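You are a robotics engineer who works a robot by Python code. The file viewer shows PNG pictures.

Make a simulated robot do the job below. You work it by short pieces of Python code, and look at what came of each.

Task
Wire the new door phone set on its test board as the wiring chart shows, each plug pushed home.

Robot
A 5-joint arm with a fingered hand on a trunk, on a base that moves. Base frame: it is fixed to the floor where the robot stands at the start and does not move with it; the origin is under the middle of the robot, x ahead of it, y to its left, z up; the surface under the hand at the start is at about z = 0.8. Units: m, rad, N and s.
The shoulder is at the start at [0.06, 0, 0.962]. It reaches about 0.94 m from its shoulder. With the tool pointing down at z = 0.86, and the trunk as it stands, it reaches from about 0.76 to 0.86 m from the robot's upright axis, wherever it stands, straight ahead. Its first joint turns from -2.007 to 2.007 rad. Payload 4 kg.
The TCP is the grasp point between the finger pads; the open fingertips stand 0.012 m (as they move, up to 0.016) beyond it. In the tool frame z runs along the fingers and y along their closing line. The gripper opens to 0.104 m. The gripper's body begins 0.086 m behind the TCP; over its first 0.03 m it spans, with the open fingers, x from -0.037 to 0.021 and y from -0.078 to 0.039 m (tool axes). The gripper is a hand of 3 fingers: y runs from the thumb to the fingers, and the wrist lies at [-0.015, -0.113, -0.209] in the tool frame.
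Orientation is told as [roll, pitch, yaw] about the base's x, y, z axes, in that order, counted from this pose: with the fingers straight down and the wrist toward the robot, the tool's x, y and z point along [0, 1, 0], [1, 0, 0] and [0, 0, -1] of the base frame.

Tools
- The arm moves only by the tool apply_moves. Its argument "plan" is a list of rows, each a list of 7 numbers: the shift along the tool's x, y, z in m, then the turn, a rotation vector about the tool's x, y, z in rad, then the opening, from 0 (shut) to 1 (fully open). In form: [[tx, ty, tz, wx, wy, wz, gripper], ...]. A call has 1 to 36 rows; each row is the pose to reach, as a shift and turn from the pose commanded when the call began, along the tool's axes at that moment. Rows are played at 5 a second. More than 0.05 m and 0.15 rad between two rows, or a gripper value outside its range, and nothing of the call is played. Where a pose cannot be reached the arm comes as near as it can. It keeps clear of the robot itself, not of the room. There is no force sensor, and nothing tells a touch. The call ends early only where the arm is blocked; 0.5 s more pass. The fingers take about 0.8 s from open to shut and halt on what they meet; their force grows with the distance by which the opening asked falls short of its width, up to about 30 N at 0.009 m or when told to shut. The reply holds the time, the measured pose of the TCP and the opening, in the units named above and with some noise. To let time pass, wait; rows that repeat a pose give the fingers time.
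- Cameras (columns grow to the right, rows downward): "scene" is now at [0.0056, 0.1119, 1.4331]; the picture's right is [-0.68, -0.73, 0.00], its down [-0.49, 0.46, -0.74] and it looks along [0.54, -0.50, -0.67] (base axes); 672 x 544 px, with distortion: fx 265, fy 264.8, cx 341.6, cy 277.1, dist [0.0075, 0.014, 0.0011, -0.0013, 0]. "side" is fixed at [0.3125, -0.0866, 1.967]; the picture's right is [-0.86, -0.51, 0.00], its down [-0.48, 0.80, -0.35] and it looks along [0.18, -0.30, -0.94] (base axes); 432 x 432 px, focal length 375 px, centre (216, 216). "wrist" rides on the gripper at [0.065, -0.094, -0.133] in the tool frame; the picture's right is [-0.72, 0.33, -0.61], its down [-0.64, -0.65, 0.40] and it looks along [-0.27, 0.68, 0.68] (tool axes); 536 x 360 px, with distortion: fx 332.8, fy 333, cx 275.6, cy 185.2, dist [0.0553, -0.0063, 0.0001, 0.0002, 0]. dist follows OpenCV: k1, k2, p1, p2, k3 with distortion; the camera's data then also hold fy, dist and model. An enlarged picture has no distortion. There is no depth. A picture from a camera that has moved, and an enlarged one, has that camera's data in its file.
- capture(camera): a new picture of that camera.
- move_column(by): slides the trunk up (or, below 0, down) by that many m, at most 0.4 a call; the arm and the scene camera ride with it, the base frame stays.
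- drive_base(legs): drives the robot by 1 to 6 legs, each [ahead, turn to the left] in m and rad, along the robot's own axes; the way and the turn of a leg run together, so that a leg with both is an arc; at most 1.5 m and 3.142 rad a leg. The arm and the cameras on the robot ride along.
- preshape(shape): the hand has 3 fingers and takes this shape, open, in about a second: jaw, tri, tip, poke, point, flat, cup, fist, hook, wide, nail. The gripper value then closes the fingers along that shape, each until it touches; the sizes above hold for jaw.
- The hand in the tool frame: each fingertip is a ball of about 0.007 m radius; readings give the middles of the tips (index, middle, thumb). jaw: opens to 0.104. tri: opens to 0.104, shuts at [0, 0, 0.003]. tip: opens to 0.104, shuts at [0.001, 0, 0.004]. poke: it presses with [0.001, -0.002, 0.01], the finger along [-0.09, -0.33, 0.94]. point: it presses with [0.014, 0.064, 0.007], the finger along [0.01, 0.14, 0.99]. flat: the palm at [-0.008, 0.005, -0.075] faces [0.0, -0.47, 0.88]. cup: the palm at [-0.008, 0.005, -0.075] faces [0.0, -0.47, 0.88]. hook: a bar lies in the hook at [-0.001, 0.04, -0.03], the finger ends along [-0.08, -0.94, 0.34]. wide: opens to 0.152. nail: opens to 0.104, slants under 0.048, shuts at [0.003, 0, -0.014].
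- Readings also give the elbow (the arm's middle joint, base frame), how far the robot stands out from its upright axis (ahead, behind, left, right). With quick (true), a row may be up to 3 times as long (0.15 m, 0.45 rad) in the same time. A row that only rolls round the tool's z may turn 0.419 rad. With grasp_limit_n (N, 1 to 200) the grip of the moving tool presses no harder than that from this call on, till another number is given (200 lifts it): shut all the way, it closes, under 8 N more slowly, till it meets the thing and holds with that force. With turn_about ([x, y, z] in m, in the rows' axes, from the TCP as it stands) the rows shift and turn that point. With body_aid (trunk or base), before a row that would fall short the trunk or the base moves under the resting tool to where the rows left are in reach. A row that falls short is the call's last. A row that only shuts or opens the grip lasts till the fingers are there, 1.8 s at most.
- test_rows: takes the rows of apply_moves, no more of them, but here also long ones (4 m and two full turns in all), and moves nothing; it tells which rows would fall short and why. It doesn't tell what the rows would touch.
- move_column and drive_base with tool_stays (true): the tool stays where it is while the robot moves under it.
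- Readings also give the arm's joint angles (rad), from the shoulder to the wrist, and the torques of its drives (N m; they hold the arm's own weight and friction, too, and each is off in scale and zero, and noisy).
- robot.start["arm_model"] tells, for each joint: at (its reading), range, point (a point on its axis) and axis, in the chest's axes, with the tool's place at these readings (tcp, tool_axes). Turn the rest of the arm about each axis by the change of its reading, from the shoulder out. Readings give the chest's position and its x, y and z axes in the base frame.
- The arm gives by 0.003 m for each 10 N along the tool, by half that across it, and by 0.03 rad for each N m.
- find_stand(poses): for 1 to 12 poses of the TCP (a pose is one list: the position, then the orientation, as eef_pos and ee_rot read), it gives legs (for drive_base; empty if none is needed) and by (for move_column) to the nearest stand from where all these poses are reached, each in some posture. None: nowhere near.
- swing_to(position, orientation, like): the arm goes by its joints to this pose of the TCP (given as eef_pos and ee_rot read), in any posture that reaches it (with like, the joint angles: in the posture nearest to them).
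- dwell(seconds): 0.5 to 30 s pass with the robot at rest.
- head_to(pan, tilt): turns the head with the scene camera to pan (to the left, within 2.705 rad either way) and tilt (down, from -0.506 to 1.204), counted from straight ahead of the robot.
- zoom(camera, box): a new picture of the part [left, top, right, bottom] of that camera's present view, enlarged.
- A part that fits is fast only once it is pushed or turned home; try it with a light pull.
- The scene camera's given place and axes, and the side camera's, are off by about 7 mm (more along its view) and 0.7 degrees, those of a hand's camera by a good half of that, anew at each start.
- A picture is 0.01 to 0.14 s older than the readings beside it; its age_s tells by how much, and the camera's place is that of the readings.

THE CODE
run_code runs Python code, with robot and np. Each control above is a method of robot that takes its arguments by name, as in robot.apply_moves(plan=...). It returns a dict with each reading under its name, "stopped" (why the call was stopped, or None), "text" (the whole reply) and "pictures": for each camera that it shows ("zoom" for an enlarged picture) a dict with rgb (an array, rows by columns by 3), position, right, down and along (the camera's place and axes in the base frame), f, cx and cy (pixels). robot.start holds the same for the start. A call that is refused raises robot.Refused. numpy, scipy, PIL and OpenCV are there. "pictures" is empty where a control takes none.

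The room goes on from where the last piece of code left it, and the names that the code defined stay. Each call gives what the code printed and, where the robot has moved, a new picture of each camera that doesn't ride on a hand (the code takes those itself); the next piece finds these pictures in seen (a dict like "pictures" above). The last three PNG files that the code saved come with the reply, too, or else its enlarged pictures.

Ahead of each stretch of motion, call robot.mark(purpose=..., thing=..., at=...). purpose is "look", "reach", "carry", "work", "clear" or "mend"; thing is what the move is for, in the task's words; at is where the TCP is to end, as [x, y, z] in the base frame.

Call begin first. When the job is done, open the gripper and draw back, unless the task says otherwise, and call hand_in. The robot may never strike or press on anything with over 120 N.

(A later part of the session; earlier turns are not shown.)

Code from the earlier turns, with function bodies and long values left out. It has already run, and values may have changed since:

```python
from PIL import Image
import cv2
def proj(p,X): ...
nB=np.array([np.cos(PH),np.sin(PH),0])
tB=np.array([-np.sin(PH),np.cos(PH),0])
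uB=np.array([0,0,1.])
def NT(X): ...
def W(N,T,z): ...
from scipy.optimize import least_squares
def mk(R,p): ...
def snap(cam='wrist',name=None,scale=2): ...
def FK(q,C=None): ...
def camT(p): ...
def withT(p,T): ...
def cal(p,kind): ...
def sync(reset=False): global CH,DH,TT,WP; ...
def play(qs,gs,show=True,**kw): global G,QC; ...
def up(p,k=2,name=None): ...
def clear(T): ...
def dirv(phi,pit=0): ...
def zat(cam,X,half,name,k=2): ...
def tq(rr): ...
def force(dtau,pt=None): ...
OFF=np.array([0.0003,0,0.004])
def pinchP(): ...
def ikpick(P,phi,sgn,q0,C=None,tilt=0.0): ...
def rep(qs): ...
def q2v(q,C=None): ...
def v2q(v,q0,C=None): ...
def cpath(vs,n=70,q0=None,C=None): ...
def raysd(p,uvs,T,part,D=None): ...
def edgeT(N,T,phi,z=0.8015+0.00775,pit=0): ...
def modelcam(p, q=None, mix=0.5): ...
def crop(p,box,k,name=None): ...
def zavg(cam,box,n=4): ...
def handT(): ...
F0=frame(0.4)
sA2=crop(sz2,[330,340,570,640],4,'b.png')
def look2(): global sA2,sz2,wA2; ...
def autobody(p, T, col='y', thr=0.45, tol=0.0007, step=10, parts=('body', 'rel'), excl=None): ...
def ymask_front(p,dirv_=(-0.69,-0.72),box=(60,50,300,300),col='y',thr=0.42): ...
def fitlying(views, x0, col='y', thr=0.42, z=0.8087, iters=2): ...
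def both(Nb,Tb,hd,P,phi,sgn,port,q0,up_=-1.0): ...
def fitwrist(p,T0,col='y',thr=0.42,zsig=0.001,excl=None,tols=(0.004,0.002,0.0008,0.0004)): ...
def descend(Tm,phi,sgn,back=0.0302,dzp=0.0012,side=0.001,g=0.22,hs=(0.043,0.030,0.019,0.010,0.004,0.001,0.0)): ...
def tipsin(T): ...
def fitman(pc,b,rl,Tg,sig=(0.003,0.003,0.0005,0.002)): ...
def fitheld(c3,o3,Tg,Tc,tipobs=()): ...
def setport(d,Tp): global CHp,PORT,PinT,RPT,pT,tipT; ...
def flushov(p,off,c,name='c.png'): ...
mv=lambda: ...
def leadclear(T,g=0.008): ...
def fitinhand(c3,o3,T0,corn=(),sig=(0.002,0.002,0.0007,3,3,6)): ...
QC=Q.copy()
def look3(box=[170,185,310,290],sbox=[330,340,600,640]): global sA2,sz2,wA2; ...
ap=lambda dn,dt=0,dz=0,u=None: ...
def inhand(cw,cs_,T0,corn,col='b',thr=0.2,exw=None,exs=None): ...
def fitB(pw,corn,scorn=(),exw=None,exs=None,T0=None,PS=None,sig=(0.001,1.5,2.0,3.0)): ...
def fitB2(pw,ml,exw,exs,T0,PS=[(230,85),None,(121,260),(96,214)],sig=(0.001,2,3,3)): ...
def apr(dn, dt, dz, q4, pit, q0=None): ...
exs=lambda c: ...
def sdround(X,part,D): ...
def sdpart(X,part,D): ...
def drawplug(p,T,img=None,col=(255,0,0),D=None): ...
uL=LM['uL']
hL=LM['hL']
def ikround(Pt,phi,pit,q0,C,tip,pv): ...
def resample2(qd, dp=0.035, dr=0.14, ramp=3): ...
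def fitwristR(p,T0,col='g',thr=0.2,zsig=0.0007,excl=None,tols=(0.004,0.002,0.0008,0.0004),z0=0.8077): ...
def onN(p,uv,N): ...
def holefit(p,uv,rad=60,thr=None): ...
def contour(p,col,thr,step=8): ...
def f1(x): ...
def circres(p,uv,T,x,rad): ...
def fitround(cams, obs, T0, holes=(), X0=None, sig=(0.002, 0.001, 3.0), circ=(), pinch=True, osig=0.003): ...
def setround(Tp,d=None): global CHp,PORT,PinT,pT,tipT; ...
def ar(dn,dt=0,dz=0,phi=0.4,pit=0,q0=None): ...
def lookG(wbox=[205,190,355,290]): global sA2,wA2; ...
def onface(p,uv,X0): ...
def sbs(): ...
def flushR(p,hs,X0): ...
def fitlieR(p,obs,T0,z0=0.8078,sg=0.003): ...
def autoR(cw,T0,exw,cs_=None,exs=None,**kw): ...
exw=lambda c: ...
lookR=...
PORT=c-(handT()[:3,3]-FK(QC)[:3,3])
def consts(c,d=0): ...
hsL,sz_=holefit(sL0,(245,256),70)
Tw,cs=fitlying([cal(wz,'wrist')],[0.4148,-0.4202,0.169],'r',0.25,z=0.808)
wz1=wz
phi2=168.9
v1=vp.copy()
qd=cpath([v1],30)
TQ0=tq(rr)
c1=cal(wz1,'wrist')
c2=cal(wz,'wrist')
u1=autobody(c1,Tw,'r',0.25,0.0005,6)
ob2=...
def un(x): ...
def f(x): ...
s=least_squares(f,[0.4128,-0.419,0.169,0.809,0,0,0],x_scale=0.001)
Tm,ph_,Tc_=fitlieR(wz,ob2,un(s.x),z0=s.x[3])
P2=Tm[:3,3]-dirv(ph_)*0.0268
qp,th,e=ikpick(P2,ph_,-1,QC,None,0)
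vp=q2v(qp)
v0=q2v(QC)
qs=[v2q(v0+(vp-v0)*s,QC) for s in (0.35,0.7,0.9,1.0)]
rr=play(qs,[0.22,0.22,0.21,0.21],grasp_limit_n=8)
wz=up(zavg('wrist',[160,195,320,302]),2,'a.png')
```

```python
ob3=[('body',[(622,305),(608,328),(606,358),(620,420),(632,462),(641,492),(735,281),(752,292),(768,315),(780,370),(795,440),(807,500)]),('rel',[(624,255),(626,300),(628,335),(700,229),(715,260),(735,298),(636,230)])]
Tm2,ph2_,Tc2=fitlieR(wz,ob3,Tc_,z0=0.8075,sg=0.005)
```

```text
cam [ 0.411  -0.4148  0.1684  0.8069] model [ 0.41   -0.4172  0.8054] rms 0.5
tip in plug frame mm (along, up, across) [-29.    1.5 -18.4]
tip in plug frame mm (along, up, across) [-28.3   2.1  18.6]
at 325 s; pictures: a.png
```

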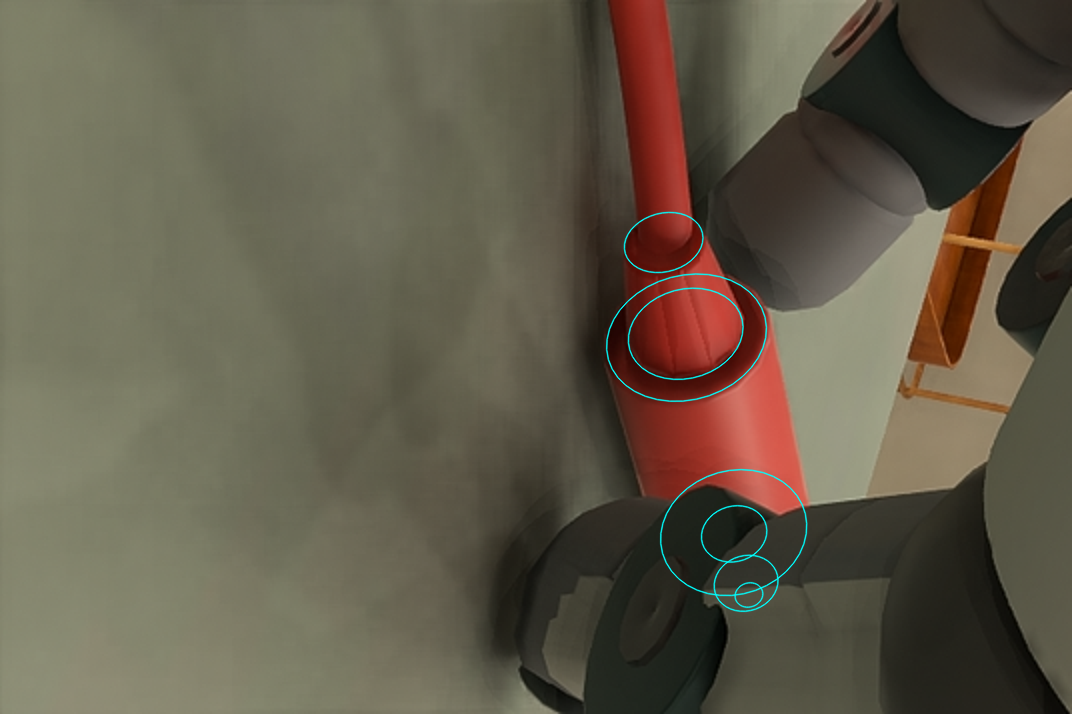

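```python
v0=q2v(QC);v0[:3]+=dirv(ph_)*0.0012;qg=v2q(v0,QC)
rr=play([qg]*6,[0.18,0.15,0.12,0.08,0.04,0.0],grasp_limit_n=8);print(force(tq(rr)-TQ0));WP=snap()
wz=up(zavg('wrist',[160,195,320,302]),2,'a.png')
zat('side',W(0.43,-0.42,0.808),36,'b.png');
```

```text
t 326.7 stopped None NT [ 0.4406 -0.4237  0.8105] w 0.0143 tips [[0.0007, 0.0124, 0.0035], [-0.0082, -0.0035, -0.0552], [0.0, -0.0108, 0.0022]] q [0.864 1.066 1.091 1.913 2.176] tq [ -0.87 -16.83  -4.38   0.11  -0.14] chest z 1.0122 
 q err [ 0.0013 -0.002   0.0043  0.0025 -0.0001]
[ 1.4925 -2.8441  3.8244]
at 327 s; pictures: scene, side, a.png, b.png
```

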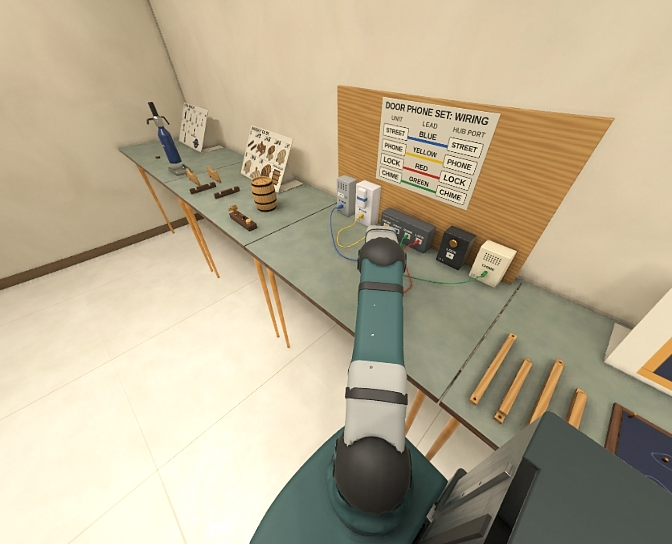

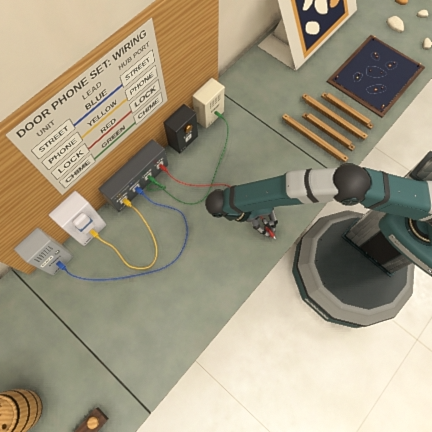

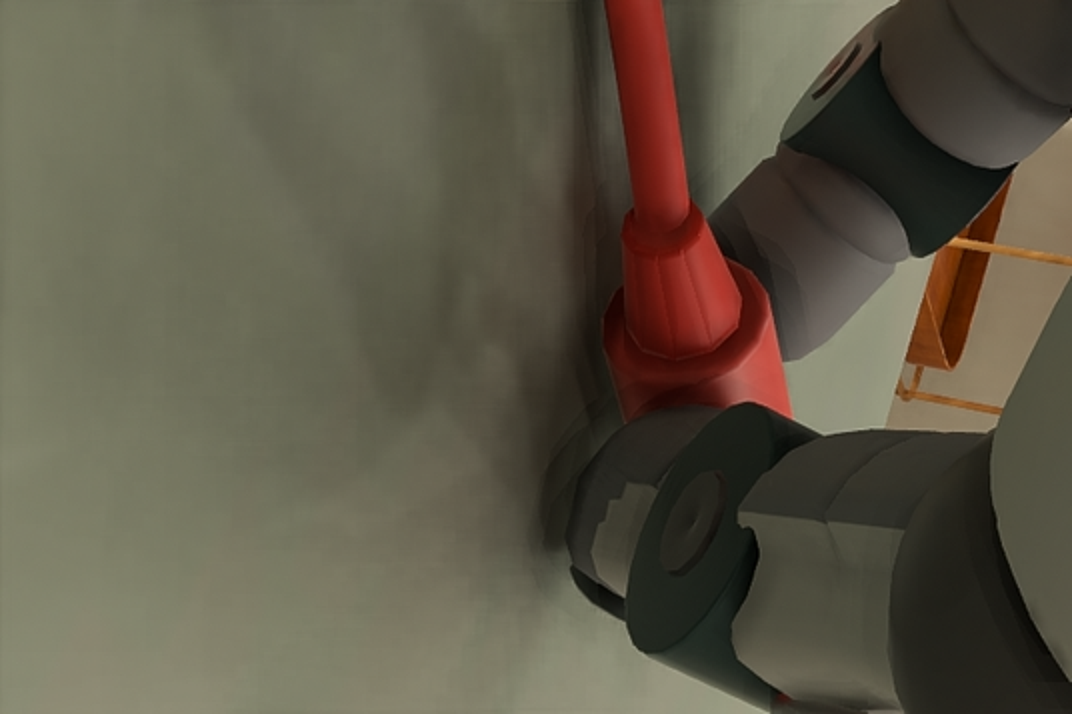

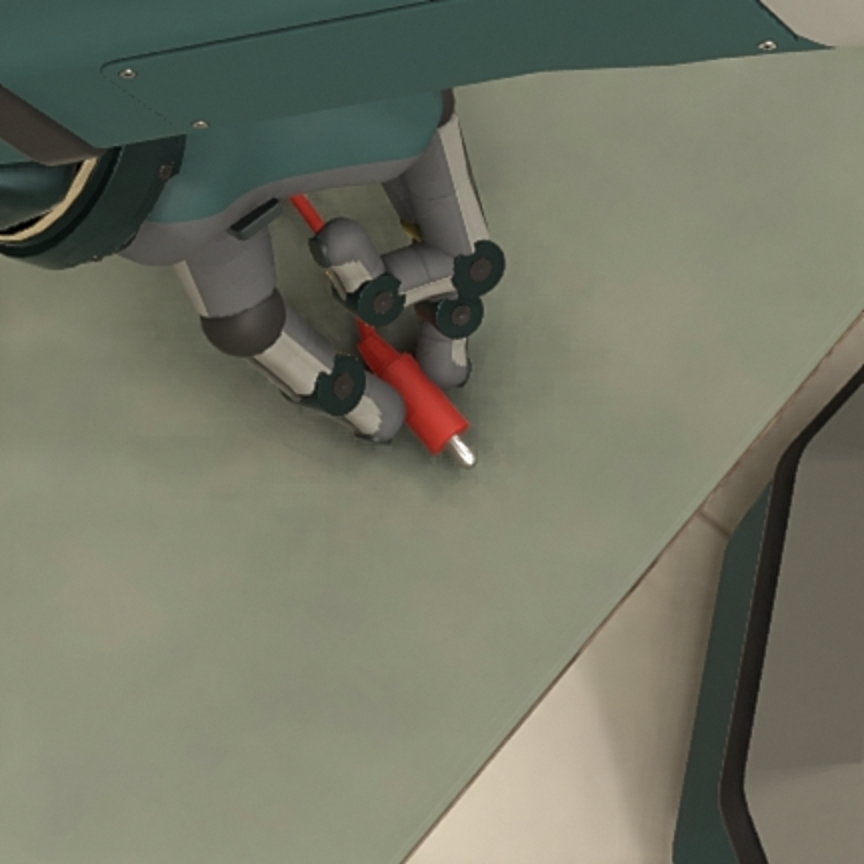

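```python
T=FK(QC);pT=T[:3,:3].T@dirv(168.7);tipT=OFF+pT*0.0275+T[:3,:3].T@np.array([0,0,-0.0015]);print(pT,tipT)
qe,ee=ikround(uL-0.014*nB,0.4,0,np.array([1.3,1,1,0.5,-1.7]),None,tipT,pT);print(qe,ee)
qe2,ee=ikround(uL-0.05*nB+0.01*uB-0.006*tB,-6,-2,qe,None,tipT,pT)
v0=q2v(QC);ve=q2v(qe);ve2=q2v(qe2)
def vv(N,T_,z,s): return np.r_[W(N,T_,z),v0[3:]+(ve[3:]-v0[3:])*np.array(s)]
qA=[v2q(np.r_[v0[:3]+np.array([0,0,h])+nB*h*0.3,v0[3:]],QC) for h in (0.002,0.005,0.010,0.017)]
vs=[vv(0.475,-0.44,0.85,[0.08,0.08]),vv(0.54,-0.48,0.872,[0.28,0.33]),vv(0.62,-0.515,0.88,[0.5,0.6]),vv(0.71,-0.515,0.875,[0.8,0.84]),ve2,ve]
qd=cpath(vs,100,qA[-1]);qs=resample2(qd,0.025,0.14,3);rep(qs);print(len(qs))
for q in qs[::3]+[qs[-1]]:
    T=FK(q);v=NT(T[:3,:3]@pT);rear=(T@np.r_[tipT-0.0453*pT,1])[:3]
    print(q.round(2),NT(rear).round(3),np.degrees([np.arctan2(v[1],v[0]),np.arcsin(v[2])]).round(0),round(np.linalg.norm(rear-(hL-0.036*nB)),3),clear(T))
```

```text
[-0.7546 -0.006   0.6562] [-0.0195 -0.0002  0.0232]
[ 1.166   1.0006  0.9723  0.5806 -1.6412] 1.954686345940413e-10
31 rows; min table 0.0182 min board 0.0299
[[0.45, -0.426, 0.832], [0.489, -0.448, 0.858], [0.519, -0.467, 0.869], [0.548, -0.483, 0.875], [0.58, -0.5, 0.88], [0.612, -0.512, 0.882], [0.645, -0.516, 0.883], [0.679, -0.517, 0.881], [0.719, -0.511, 0.878], [0.77, -0.494, 0.869], [0.817, -0.488, 0.855], [0.817, -0.488, 0.855]]
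31
[0.89 1.04 1.07 1.94 2.13] [ 0.465 -0.428  0.827] [169.   1.] 0.368 (np.float64(0.0182), 0, np.float64(0.2227), 14)
[0.99 0.97 1.08 1.85 1.73] [ 0.504 -0.446  0.852] [179.   5.] 0.334 (np.float64(0.0411), 0, np.float64(0.1948), 14)
[1.07 0.94 1.07 1.75 1.29] [ 0.532 -0.46   0.864] [-163.    3.] 0.311 (np.float64(0.0492), 0, np.float64(0.1865), 13)
[1.12 0.94 1.02 1.66 0.85] [ 0.559 -0.471  0.873] [-145.   -4.] 0.292 (np.float64(0.0537), 0, np.float64(0.179), 13)
[1.15 0.96 0.95 1.58 0.42] [ 0.586 -0.485  0.881] [-126.  -15.] 0.275 (np.float64(0.0579), 0, np.float64(0.1495), 10)
[1.17 0.97 0.9  1.49 0.01] [ 0.612 -0.497  0.887] [-104.  -25.] 0.26 (np.float64(0.0612), 0, np.float64(0.1292), 10)
[ 1.17  0.94  0.92  1.34 -0.37] [ 0.638 -0.502  0.888] [-78. -31.] 0.242 (np.float64(0.0623), 0, np.float64(0.123), 10)
[ 1.17  0.88  1.02  1.11 -0.75] [ 0.667 -0.507  0.885] [-51. -29.] 0.224 (np.float64(0.0617), 0, np.float64(0.1197), 5)
[ 1.16  0.83  1.13  0.84 -1.1 ] [ 0.704 -0.506  0.879] [-27. -19.] 0.198 (np.float64(0.059), 0, np.float64(0.1068), 6)
[ 1.16  0.84  1.21  0.51 -1.43] [ 0.754 -0.493  0.866] [-9. -4.] 0.16 (np.float64(0.0509), 0, np.float64(0.0701), 1)
[ 1.17  1.    0.97  0.58 -1.64] [ 0.802 -0.491  0.851] [0. 0.] 0.142 (np.float64(0.0365), 0, np.float64(0.0299), 1)
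[ 1.17  1.    0.97  0.58 -1.64] [ 0.802 -0.491  0.851] [0. 0.] 0.142 (np.float64(0.0365), 0, np.float64(0.0299), 1)
at 327 s; pictures: none, as the robot has not moved
```

```python
robot.mark(purpose='carry',thing='red plug to the LOCK unit port',at=list(map(float,ve[:3])))
rr=play(qA,0.0,grasp_limit_n=8);WP=snap()
wz=up(zavg('wrist',[160,195,320,302]),2,'a.png')
zat('side',W(0.43,-0.42,0.808),36,'b.png');
```

```text
t 328.1 stopped None NT [ 0.4456 -0.4222  0.8268] w 0.0128 tips [[0.0003, 0.0126, 0.0039], [-0.0094, -0.0039, -0.0553], [0.0, -0.0121, 0.0017]] q [0.871 1.052 1.072 1.944 2.173] tq [ -0.35 -18.74  -4.47   0.89  -0.24] chest z 1.0122 
 q err [ 0.0016 -0.0002  0.0073 -0.0042 -0.0031]
at 328 s; pictures: scene, side, a.png, b.png
```

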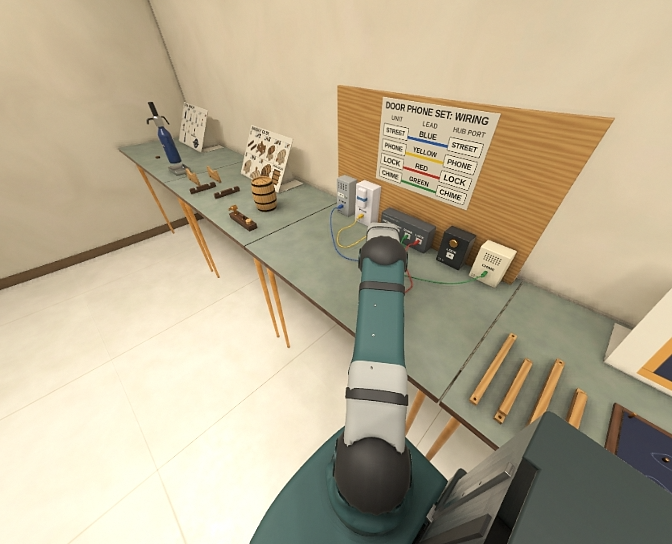

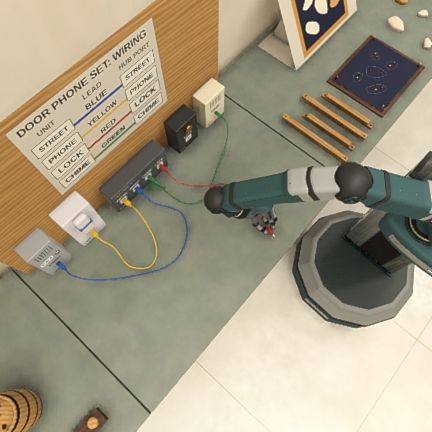

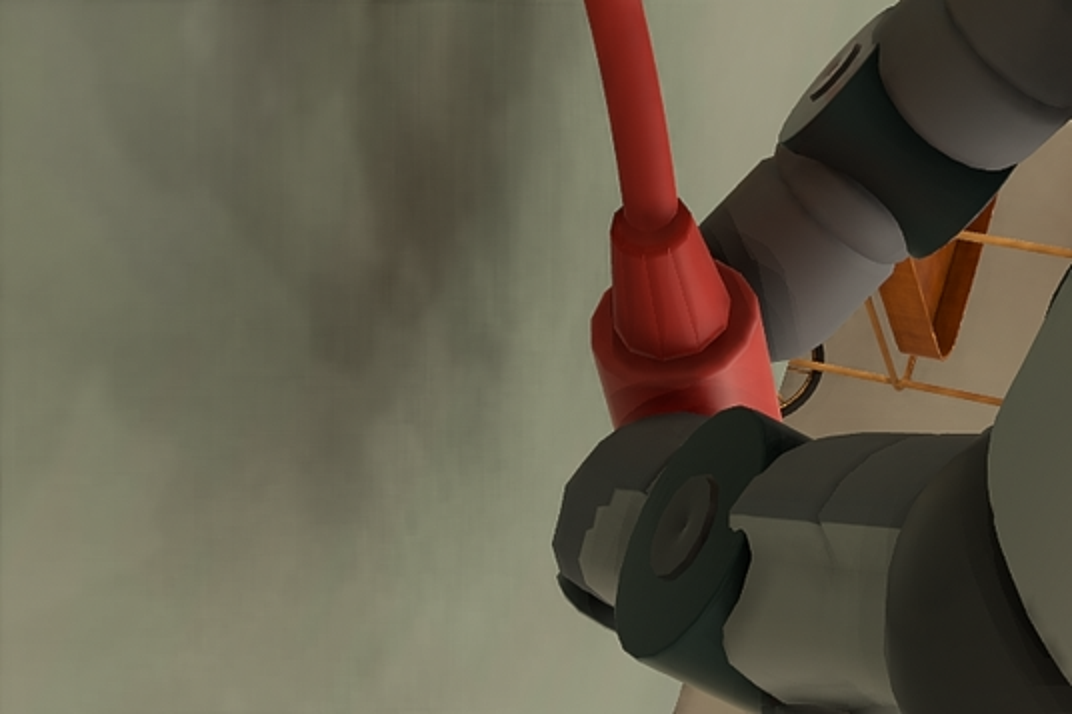

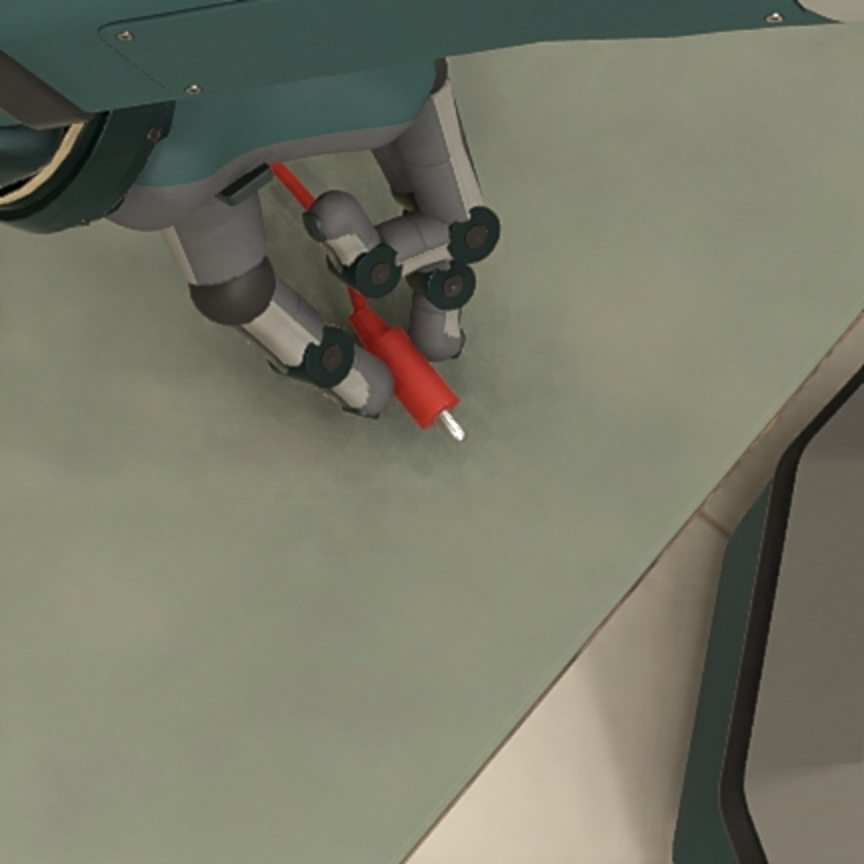

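```python
wzL=wz
rr=play(qs,0.0,grasp_limit_n=8);print(sync());TQ0=tq(rr)
lookR([150,195,330,315],[330,330,600,600])
wv=up(zavg('wrist',[0,0,536,360],1),2,'c.png')
```

```text
t 334.8 stopped None NT [ 0.8167 -0.4879  0.8548] w 0.0091 tips [[0.001, 0.011, 0.0037], [-0.0094, -0.003, -0.0579], [0.0004, -0.0101, 0.003]] q [ 1.168  0.998  0.984  0.576 -1.646] tq [ -0.95 -20.46  -6.53  -0.59  -0.29] chest z 1.0122 
 q err [ 0.002  -0.0026  0.0117 -0.0046 -0.0048]
([[-0.0007, 0.0006, -0.0024], [-0.0032, 0.001, -0.0016]], array([-0.002 ,  0.0009, -0.0005]))
at 335 s; pictures: scene, side, a.png, b.png, c.png
```

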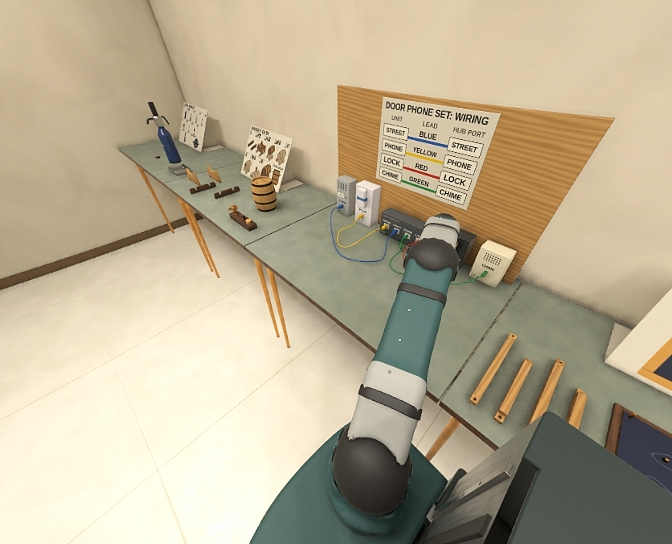

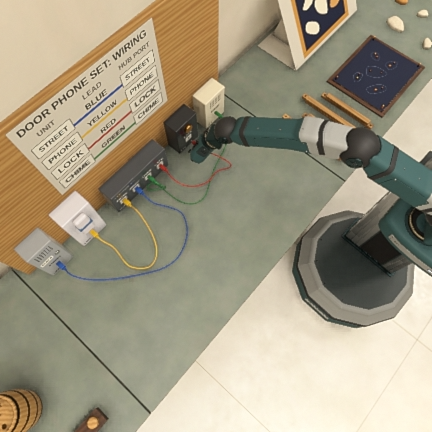

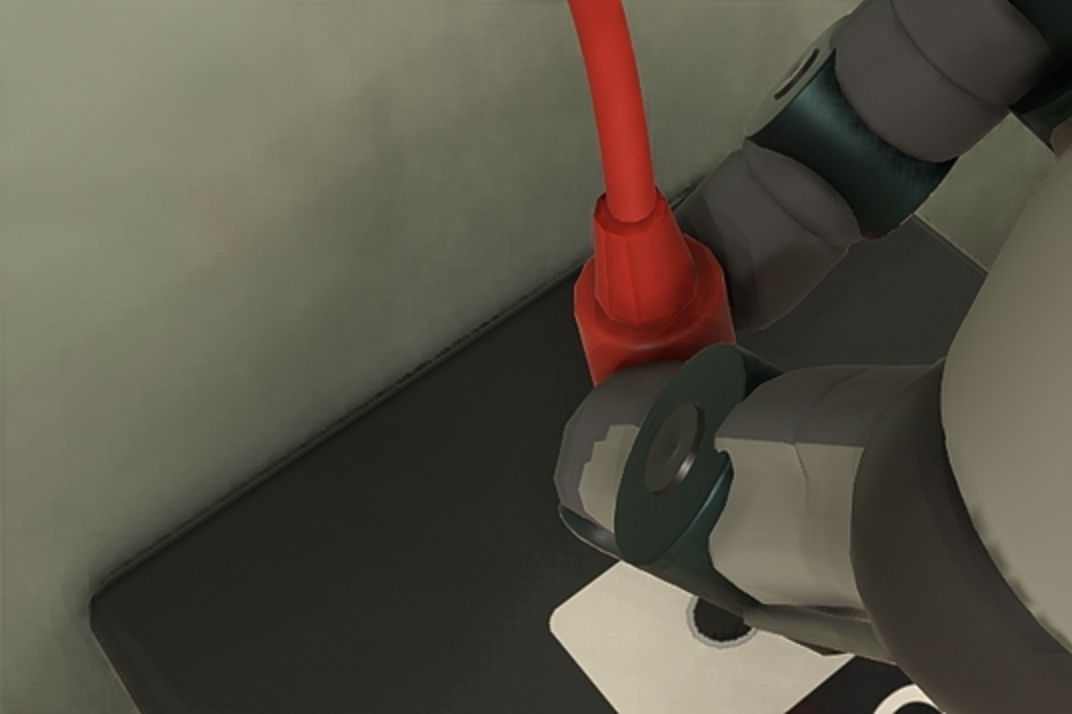

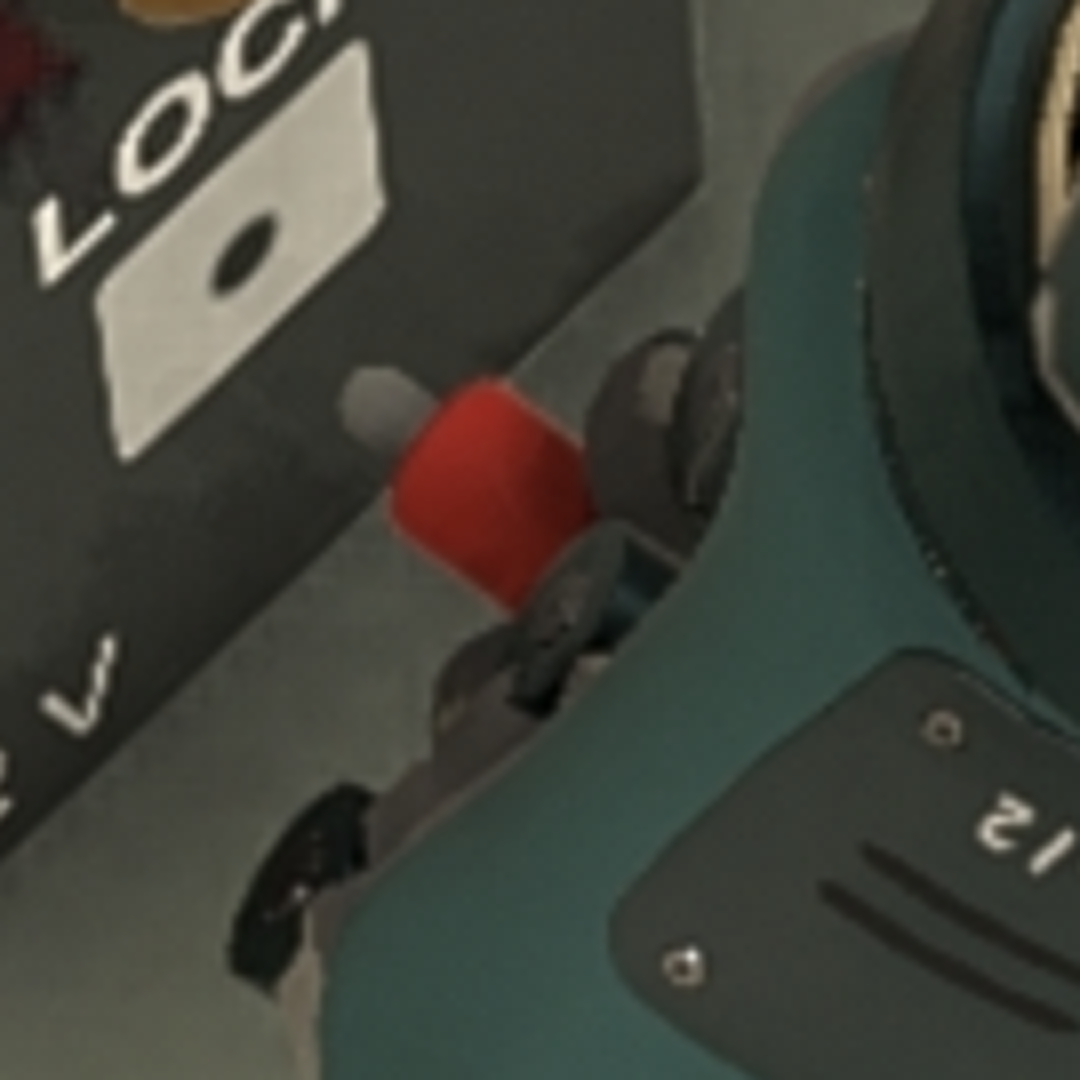

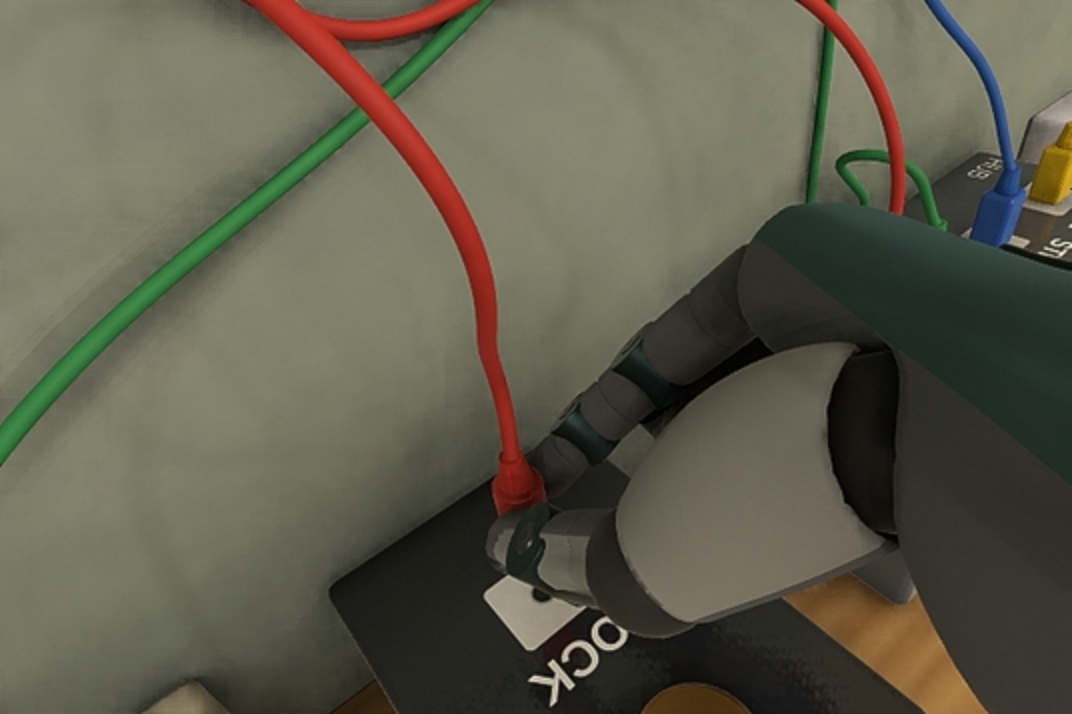

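```python
wA2=up(zavg('wrist',[190,215,355,325]),2,'a.png');WP=wA2
wB=up(zavg('wrist',[160,195,320,302]),2)
Image.fromarray(np.hstack([wzL['rgb'][100:714,450:950],wB['rgb'][100:714,450:950]])).save('c.png')
g=np.clip((sA2['rgb']/255.)**0.6*255,0,255).astype(np.uint8);Image.fromarray(g).save('b.png')
```

```text
at 335 s; pictures: a.png, c.png, b.png
```

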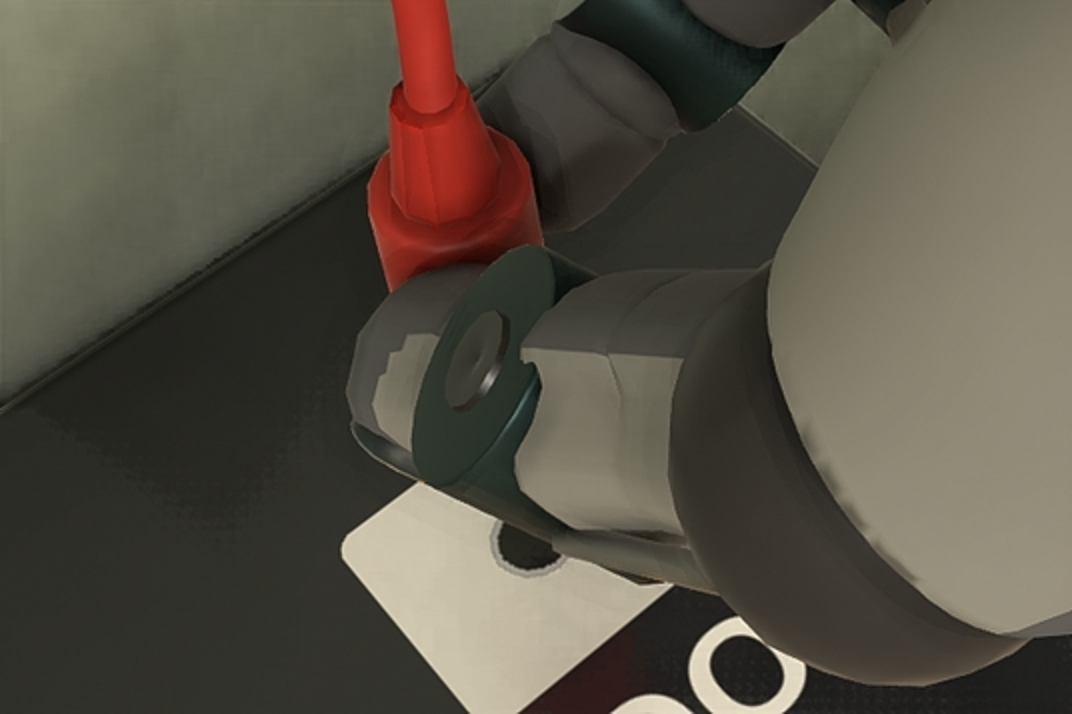

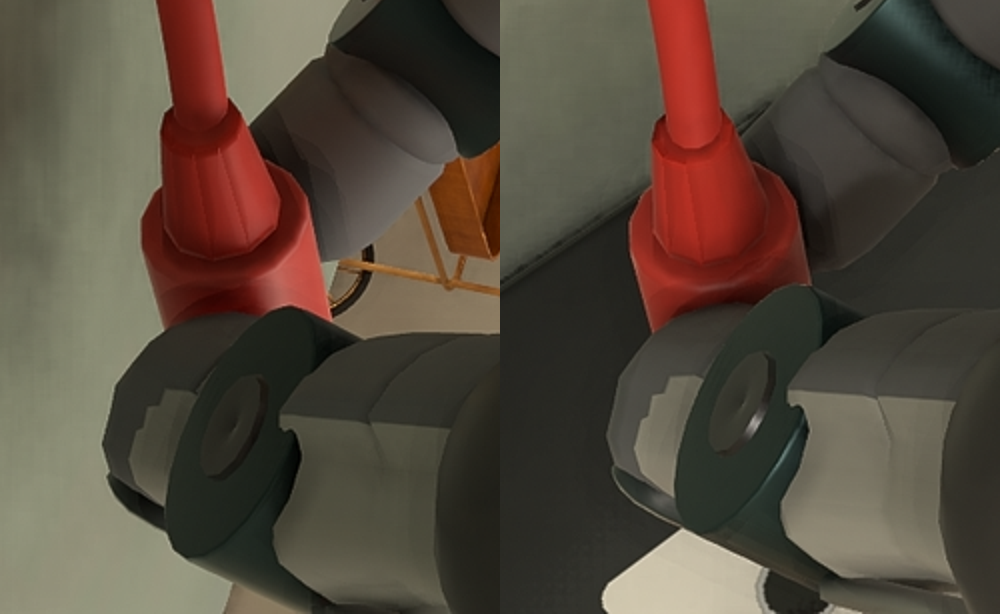

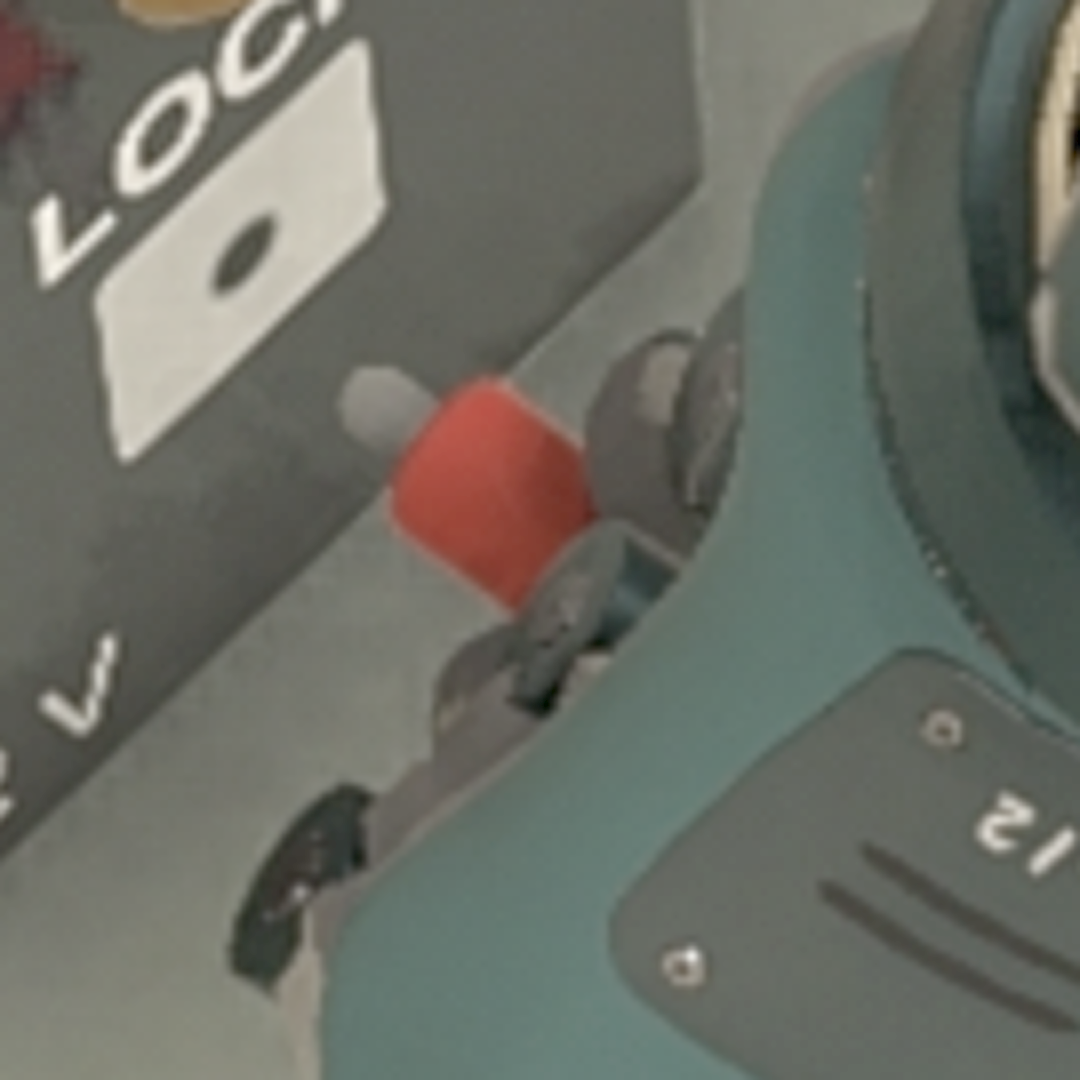

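```python
cw=cal(wA2,'wrist')
sub=crop(wA2,[470,490,600,600],8,'c.png')
def circfit(pc,uvs,X0,R=None):
    X=np.array([F0.T@(onface(pc,u,X0)-X0) for u in uvs])[:,1:]
    s=least_squares(lambda x:np.linalg.norm(X-x[:2],axis=1)-(R or x[2]),np.r_[X.mean(0),0.003],x_scale=0.001)
    c=X0+F0@np.r_[0,s.x[:2]];return proj(pc,c),s.x,s.fun
# dark edge points along rays from a rough centre
g=cv2.GaussianBlur(wA2['rgb'].astype(np.float32).mean(2),(0,0),0.8);pts=[]
from scipy.ndimage import map_coordinates
for a in np.radians(np.arange(35,200,8)):
    rs=np.arange(15,45,0.1);xs=530+rs*np.cos(a);ys=541+rs*np.sin(a);v=map_coordinates(g,[ys-0.5,xs-0.5],order=1);i=np.argmax(v>85);pts.append((xs[i],ys[i]))
hw,x,res=circfit(cw,pts,uL);print(hw,x,(res*1000).round(2))
hw2,x,res=circfit(cw,pts,uL,0.00335);print(hw2,x)
cams=[(cw,0),(cal(sA2,'side'),1)]
obs=[(0,'body',[(385,153),(368,184),(368,210),(376,245),(383,272),(388,290),(492,127),(513,138),(529,166),(536,205),(542,240)],0.00015),
(0,'rel',[(389,110),(390,135),(390,165),(469,90),(482,118),(495,148),(392,90)],0.00015),
(1,'body',[(390,497),(402,462),(430,420),(465,386),(490,377),(505,382),(545,416),(580,446),(394,520),(450,565),(505,608)],0.0003),
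(1,'pin',[(338,405),(347,380),(368,366),(395,369),(430,394),(346,430),(365,445),(390,455)],0.0003)]
holes=[(0,hw,0.0001,np.zeros(3)),(1,np.array(hsL),0.00015,np.zeros(3))]
T=handT();T0=mk(F0,(T@np.r_[tipT,1])[:3])
d,Tp,c=fitround(cams,obs,T0,holes,uL)
```

```text
[533.3656 537.2755] [-0.0013 -0.0008  0.0033] [ 0.03  0.05 -0.01 -0.01  0.01 -0.05 -0.05  0.02  0.01 -0.01 -0.01 -0.04  0.   -0.01  0.11  0.01  0.01 -0.   -0.03  0.04 -0.06]
[533.9894 536.264 ] [-0.0012 -0.0009  0.003 ]
rms 0.71 max 1.7 50 shift [-1.4 -0.6 -0.7] [ 2.1 -0.4] cam off [ 2.4 -0.1] tip [ 0.8476 -0.4909  0.8483] phi,pitch(up+) [-0.  -2.1] +- [0.6 0.4]
port [ 0.8592 -0.4921  0.8518] port-tip mm [11.55 -1.25  3.41] +- [0.23 0.17 0.32]
tip in plug frame mm (along, up, across) [-26.8  10.6  -4.1]
tip in plug frame mm (along, up, across) [-27.   -6.7   7.9]
at 335 s; pictures: c.png, a.png, b.png
```

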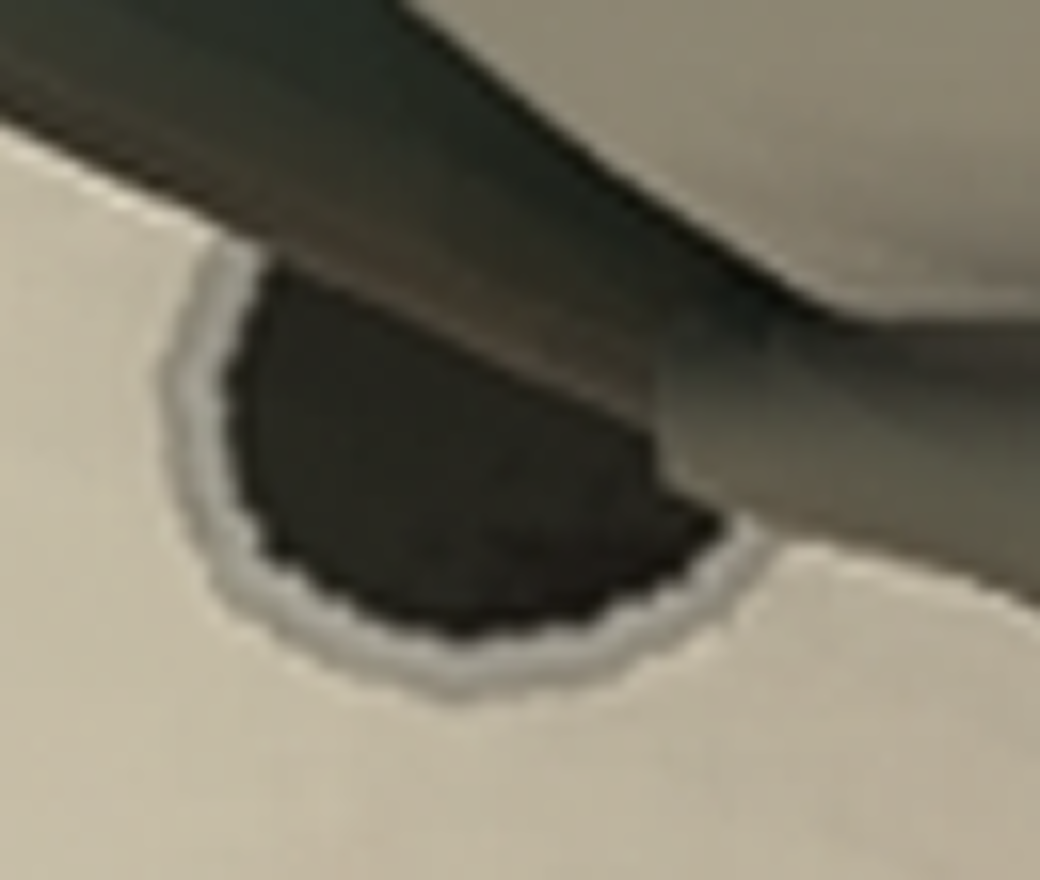

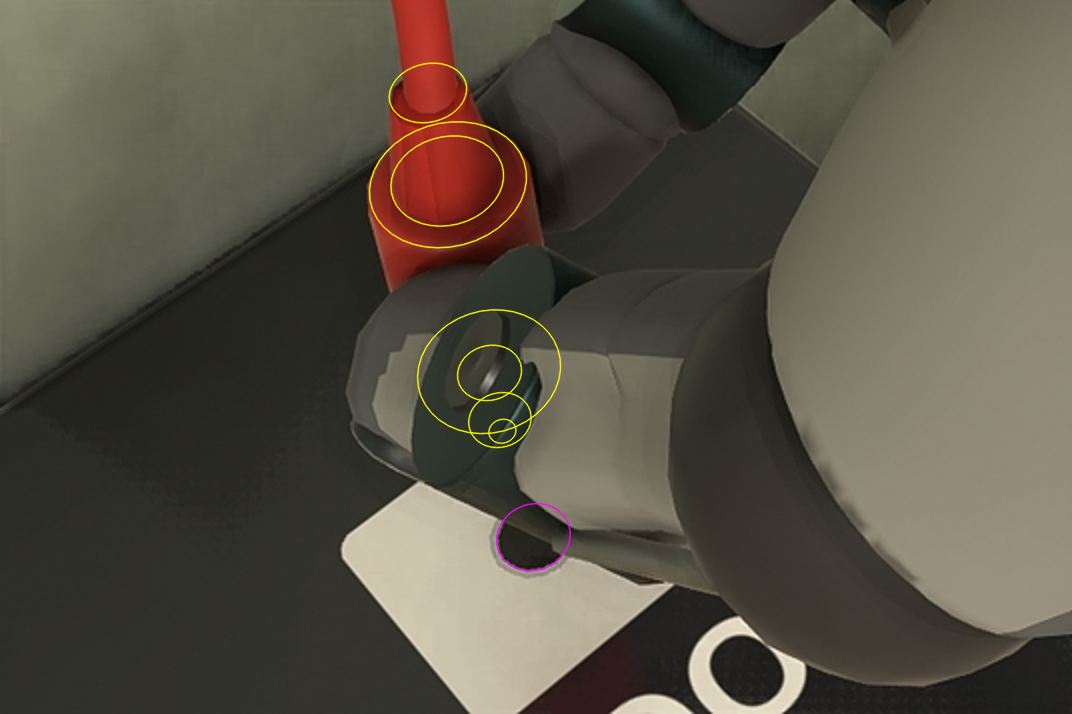

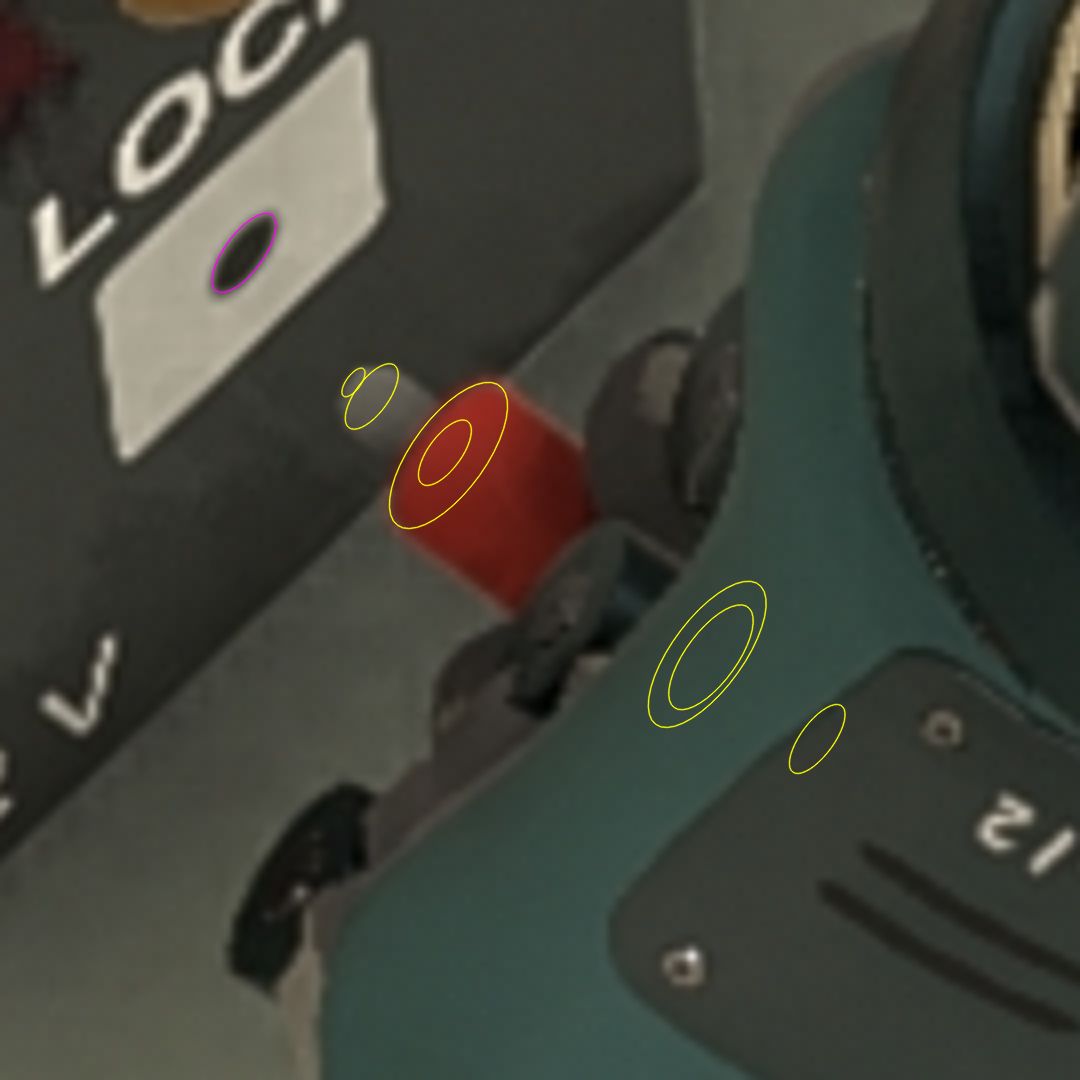

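```python
setround(Tp,d);Pc=c.copy();print(tipT,pT,NT(PORT))
wref=wA2;cref=cal(wA2,'wrist');hwref=hw.copy()
qa=ar(-0.0025);v0=q2v(QC);va=q2v(qa);print(qa,clear(FK(qa)))
qs=[v2q(v0+(va-v0)*s,QC) for s in (0.3,0.65,0.9,1.0)]
rr=play(qs,0.0,grasp_limit_n=8);print(force(tq(rr)-TQ0));TQ0=tq(rr)
lookR([190,215,355,325],[330,330,600,600]);WP=wA2
```

```text
[-0.0172  0.      0.0236] [-0.7311  0.0068  0.6822] [ 0.8575 -0.4922  0.8529]
[ 1.1715  1.0052  0.9706  0.5423 -1.6574] (np.float64(0.0386), 0, np.float64(0.0222), 1)
t 336.0 stopped None NT [ 0.8272 -0.49    0.8559] w 0.0093 tips [[0.0009, 0.0114, 0.0044], [-0.0097, -0.0031, -0.0554], [0.0004, -0.0101, 0.003]] q [ 1.173  1.007  0.97   0.546 -1.655] tq [  0.11 -20.94  -6.69  -0.5   -0.23] chest z 1.0122 
 q err [ 0.0015  0.0018 -0.0006  0.0037  0.0024]
[ 0.4807  1.5739 -0.8864]
at 336 s; pictures: scene, side, a.png, b.png
```

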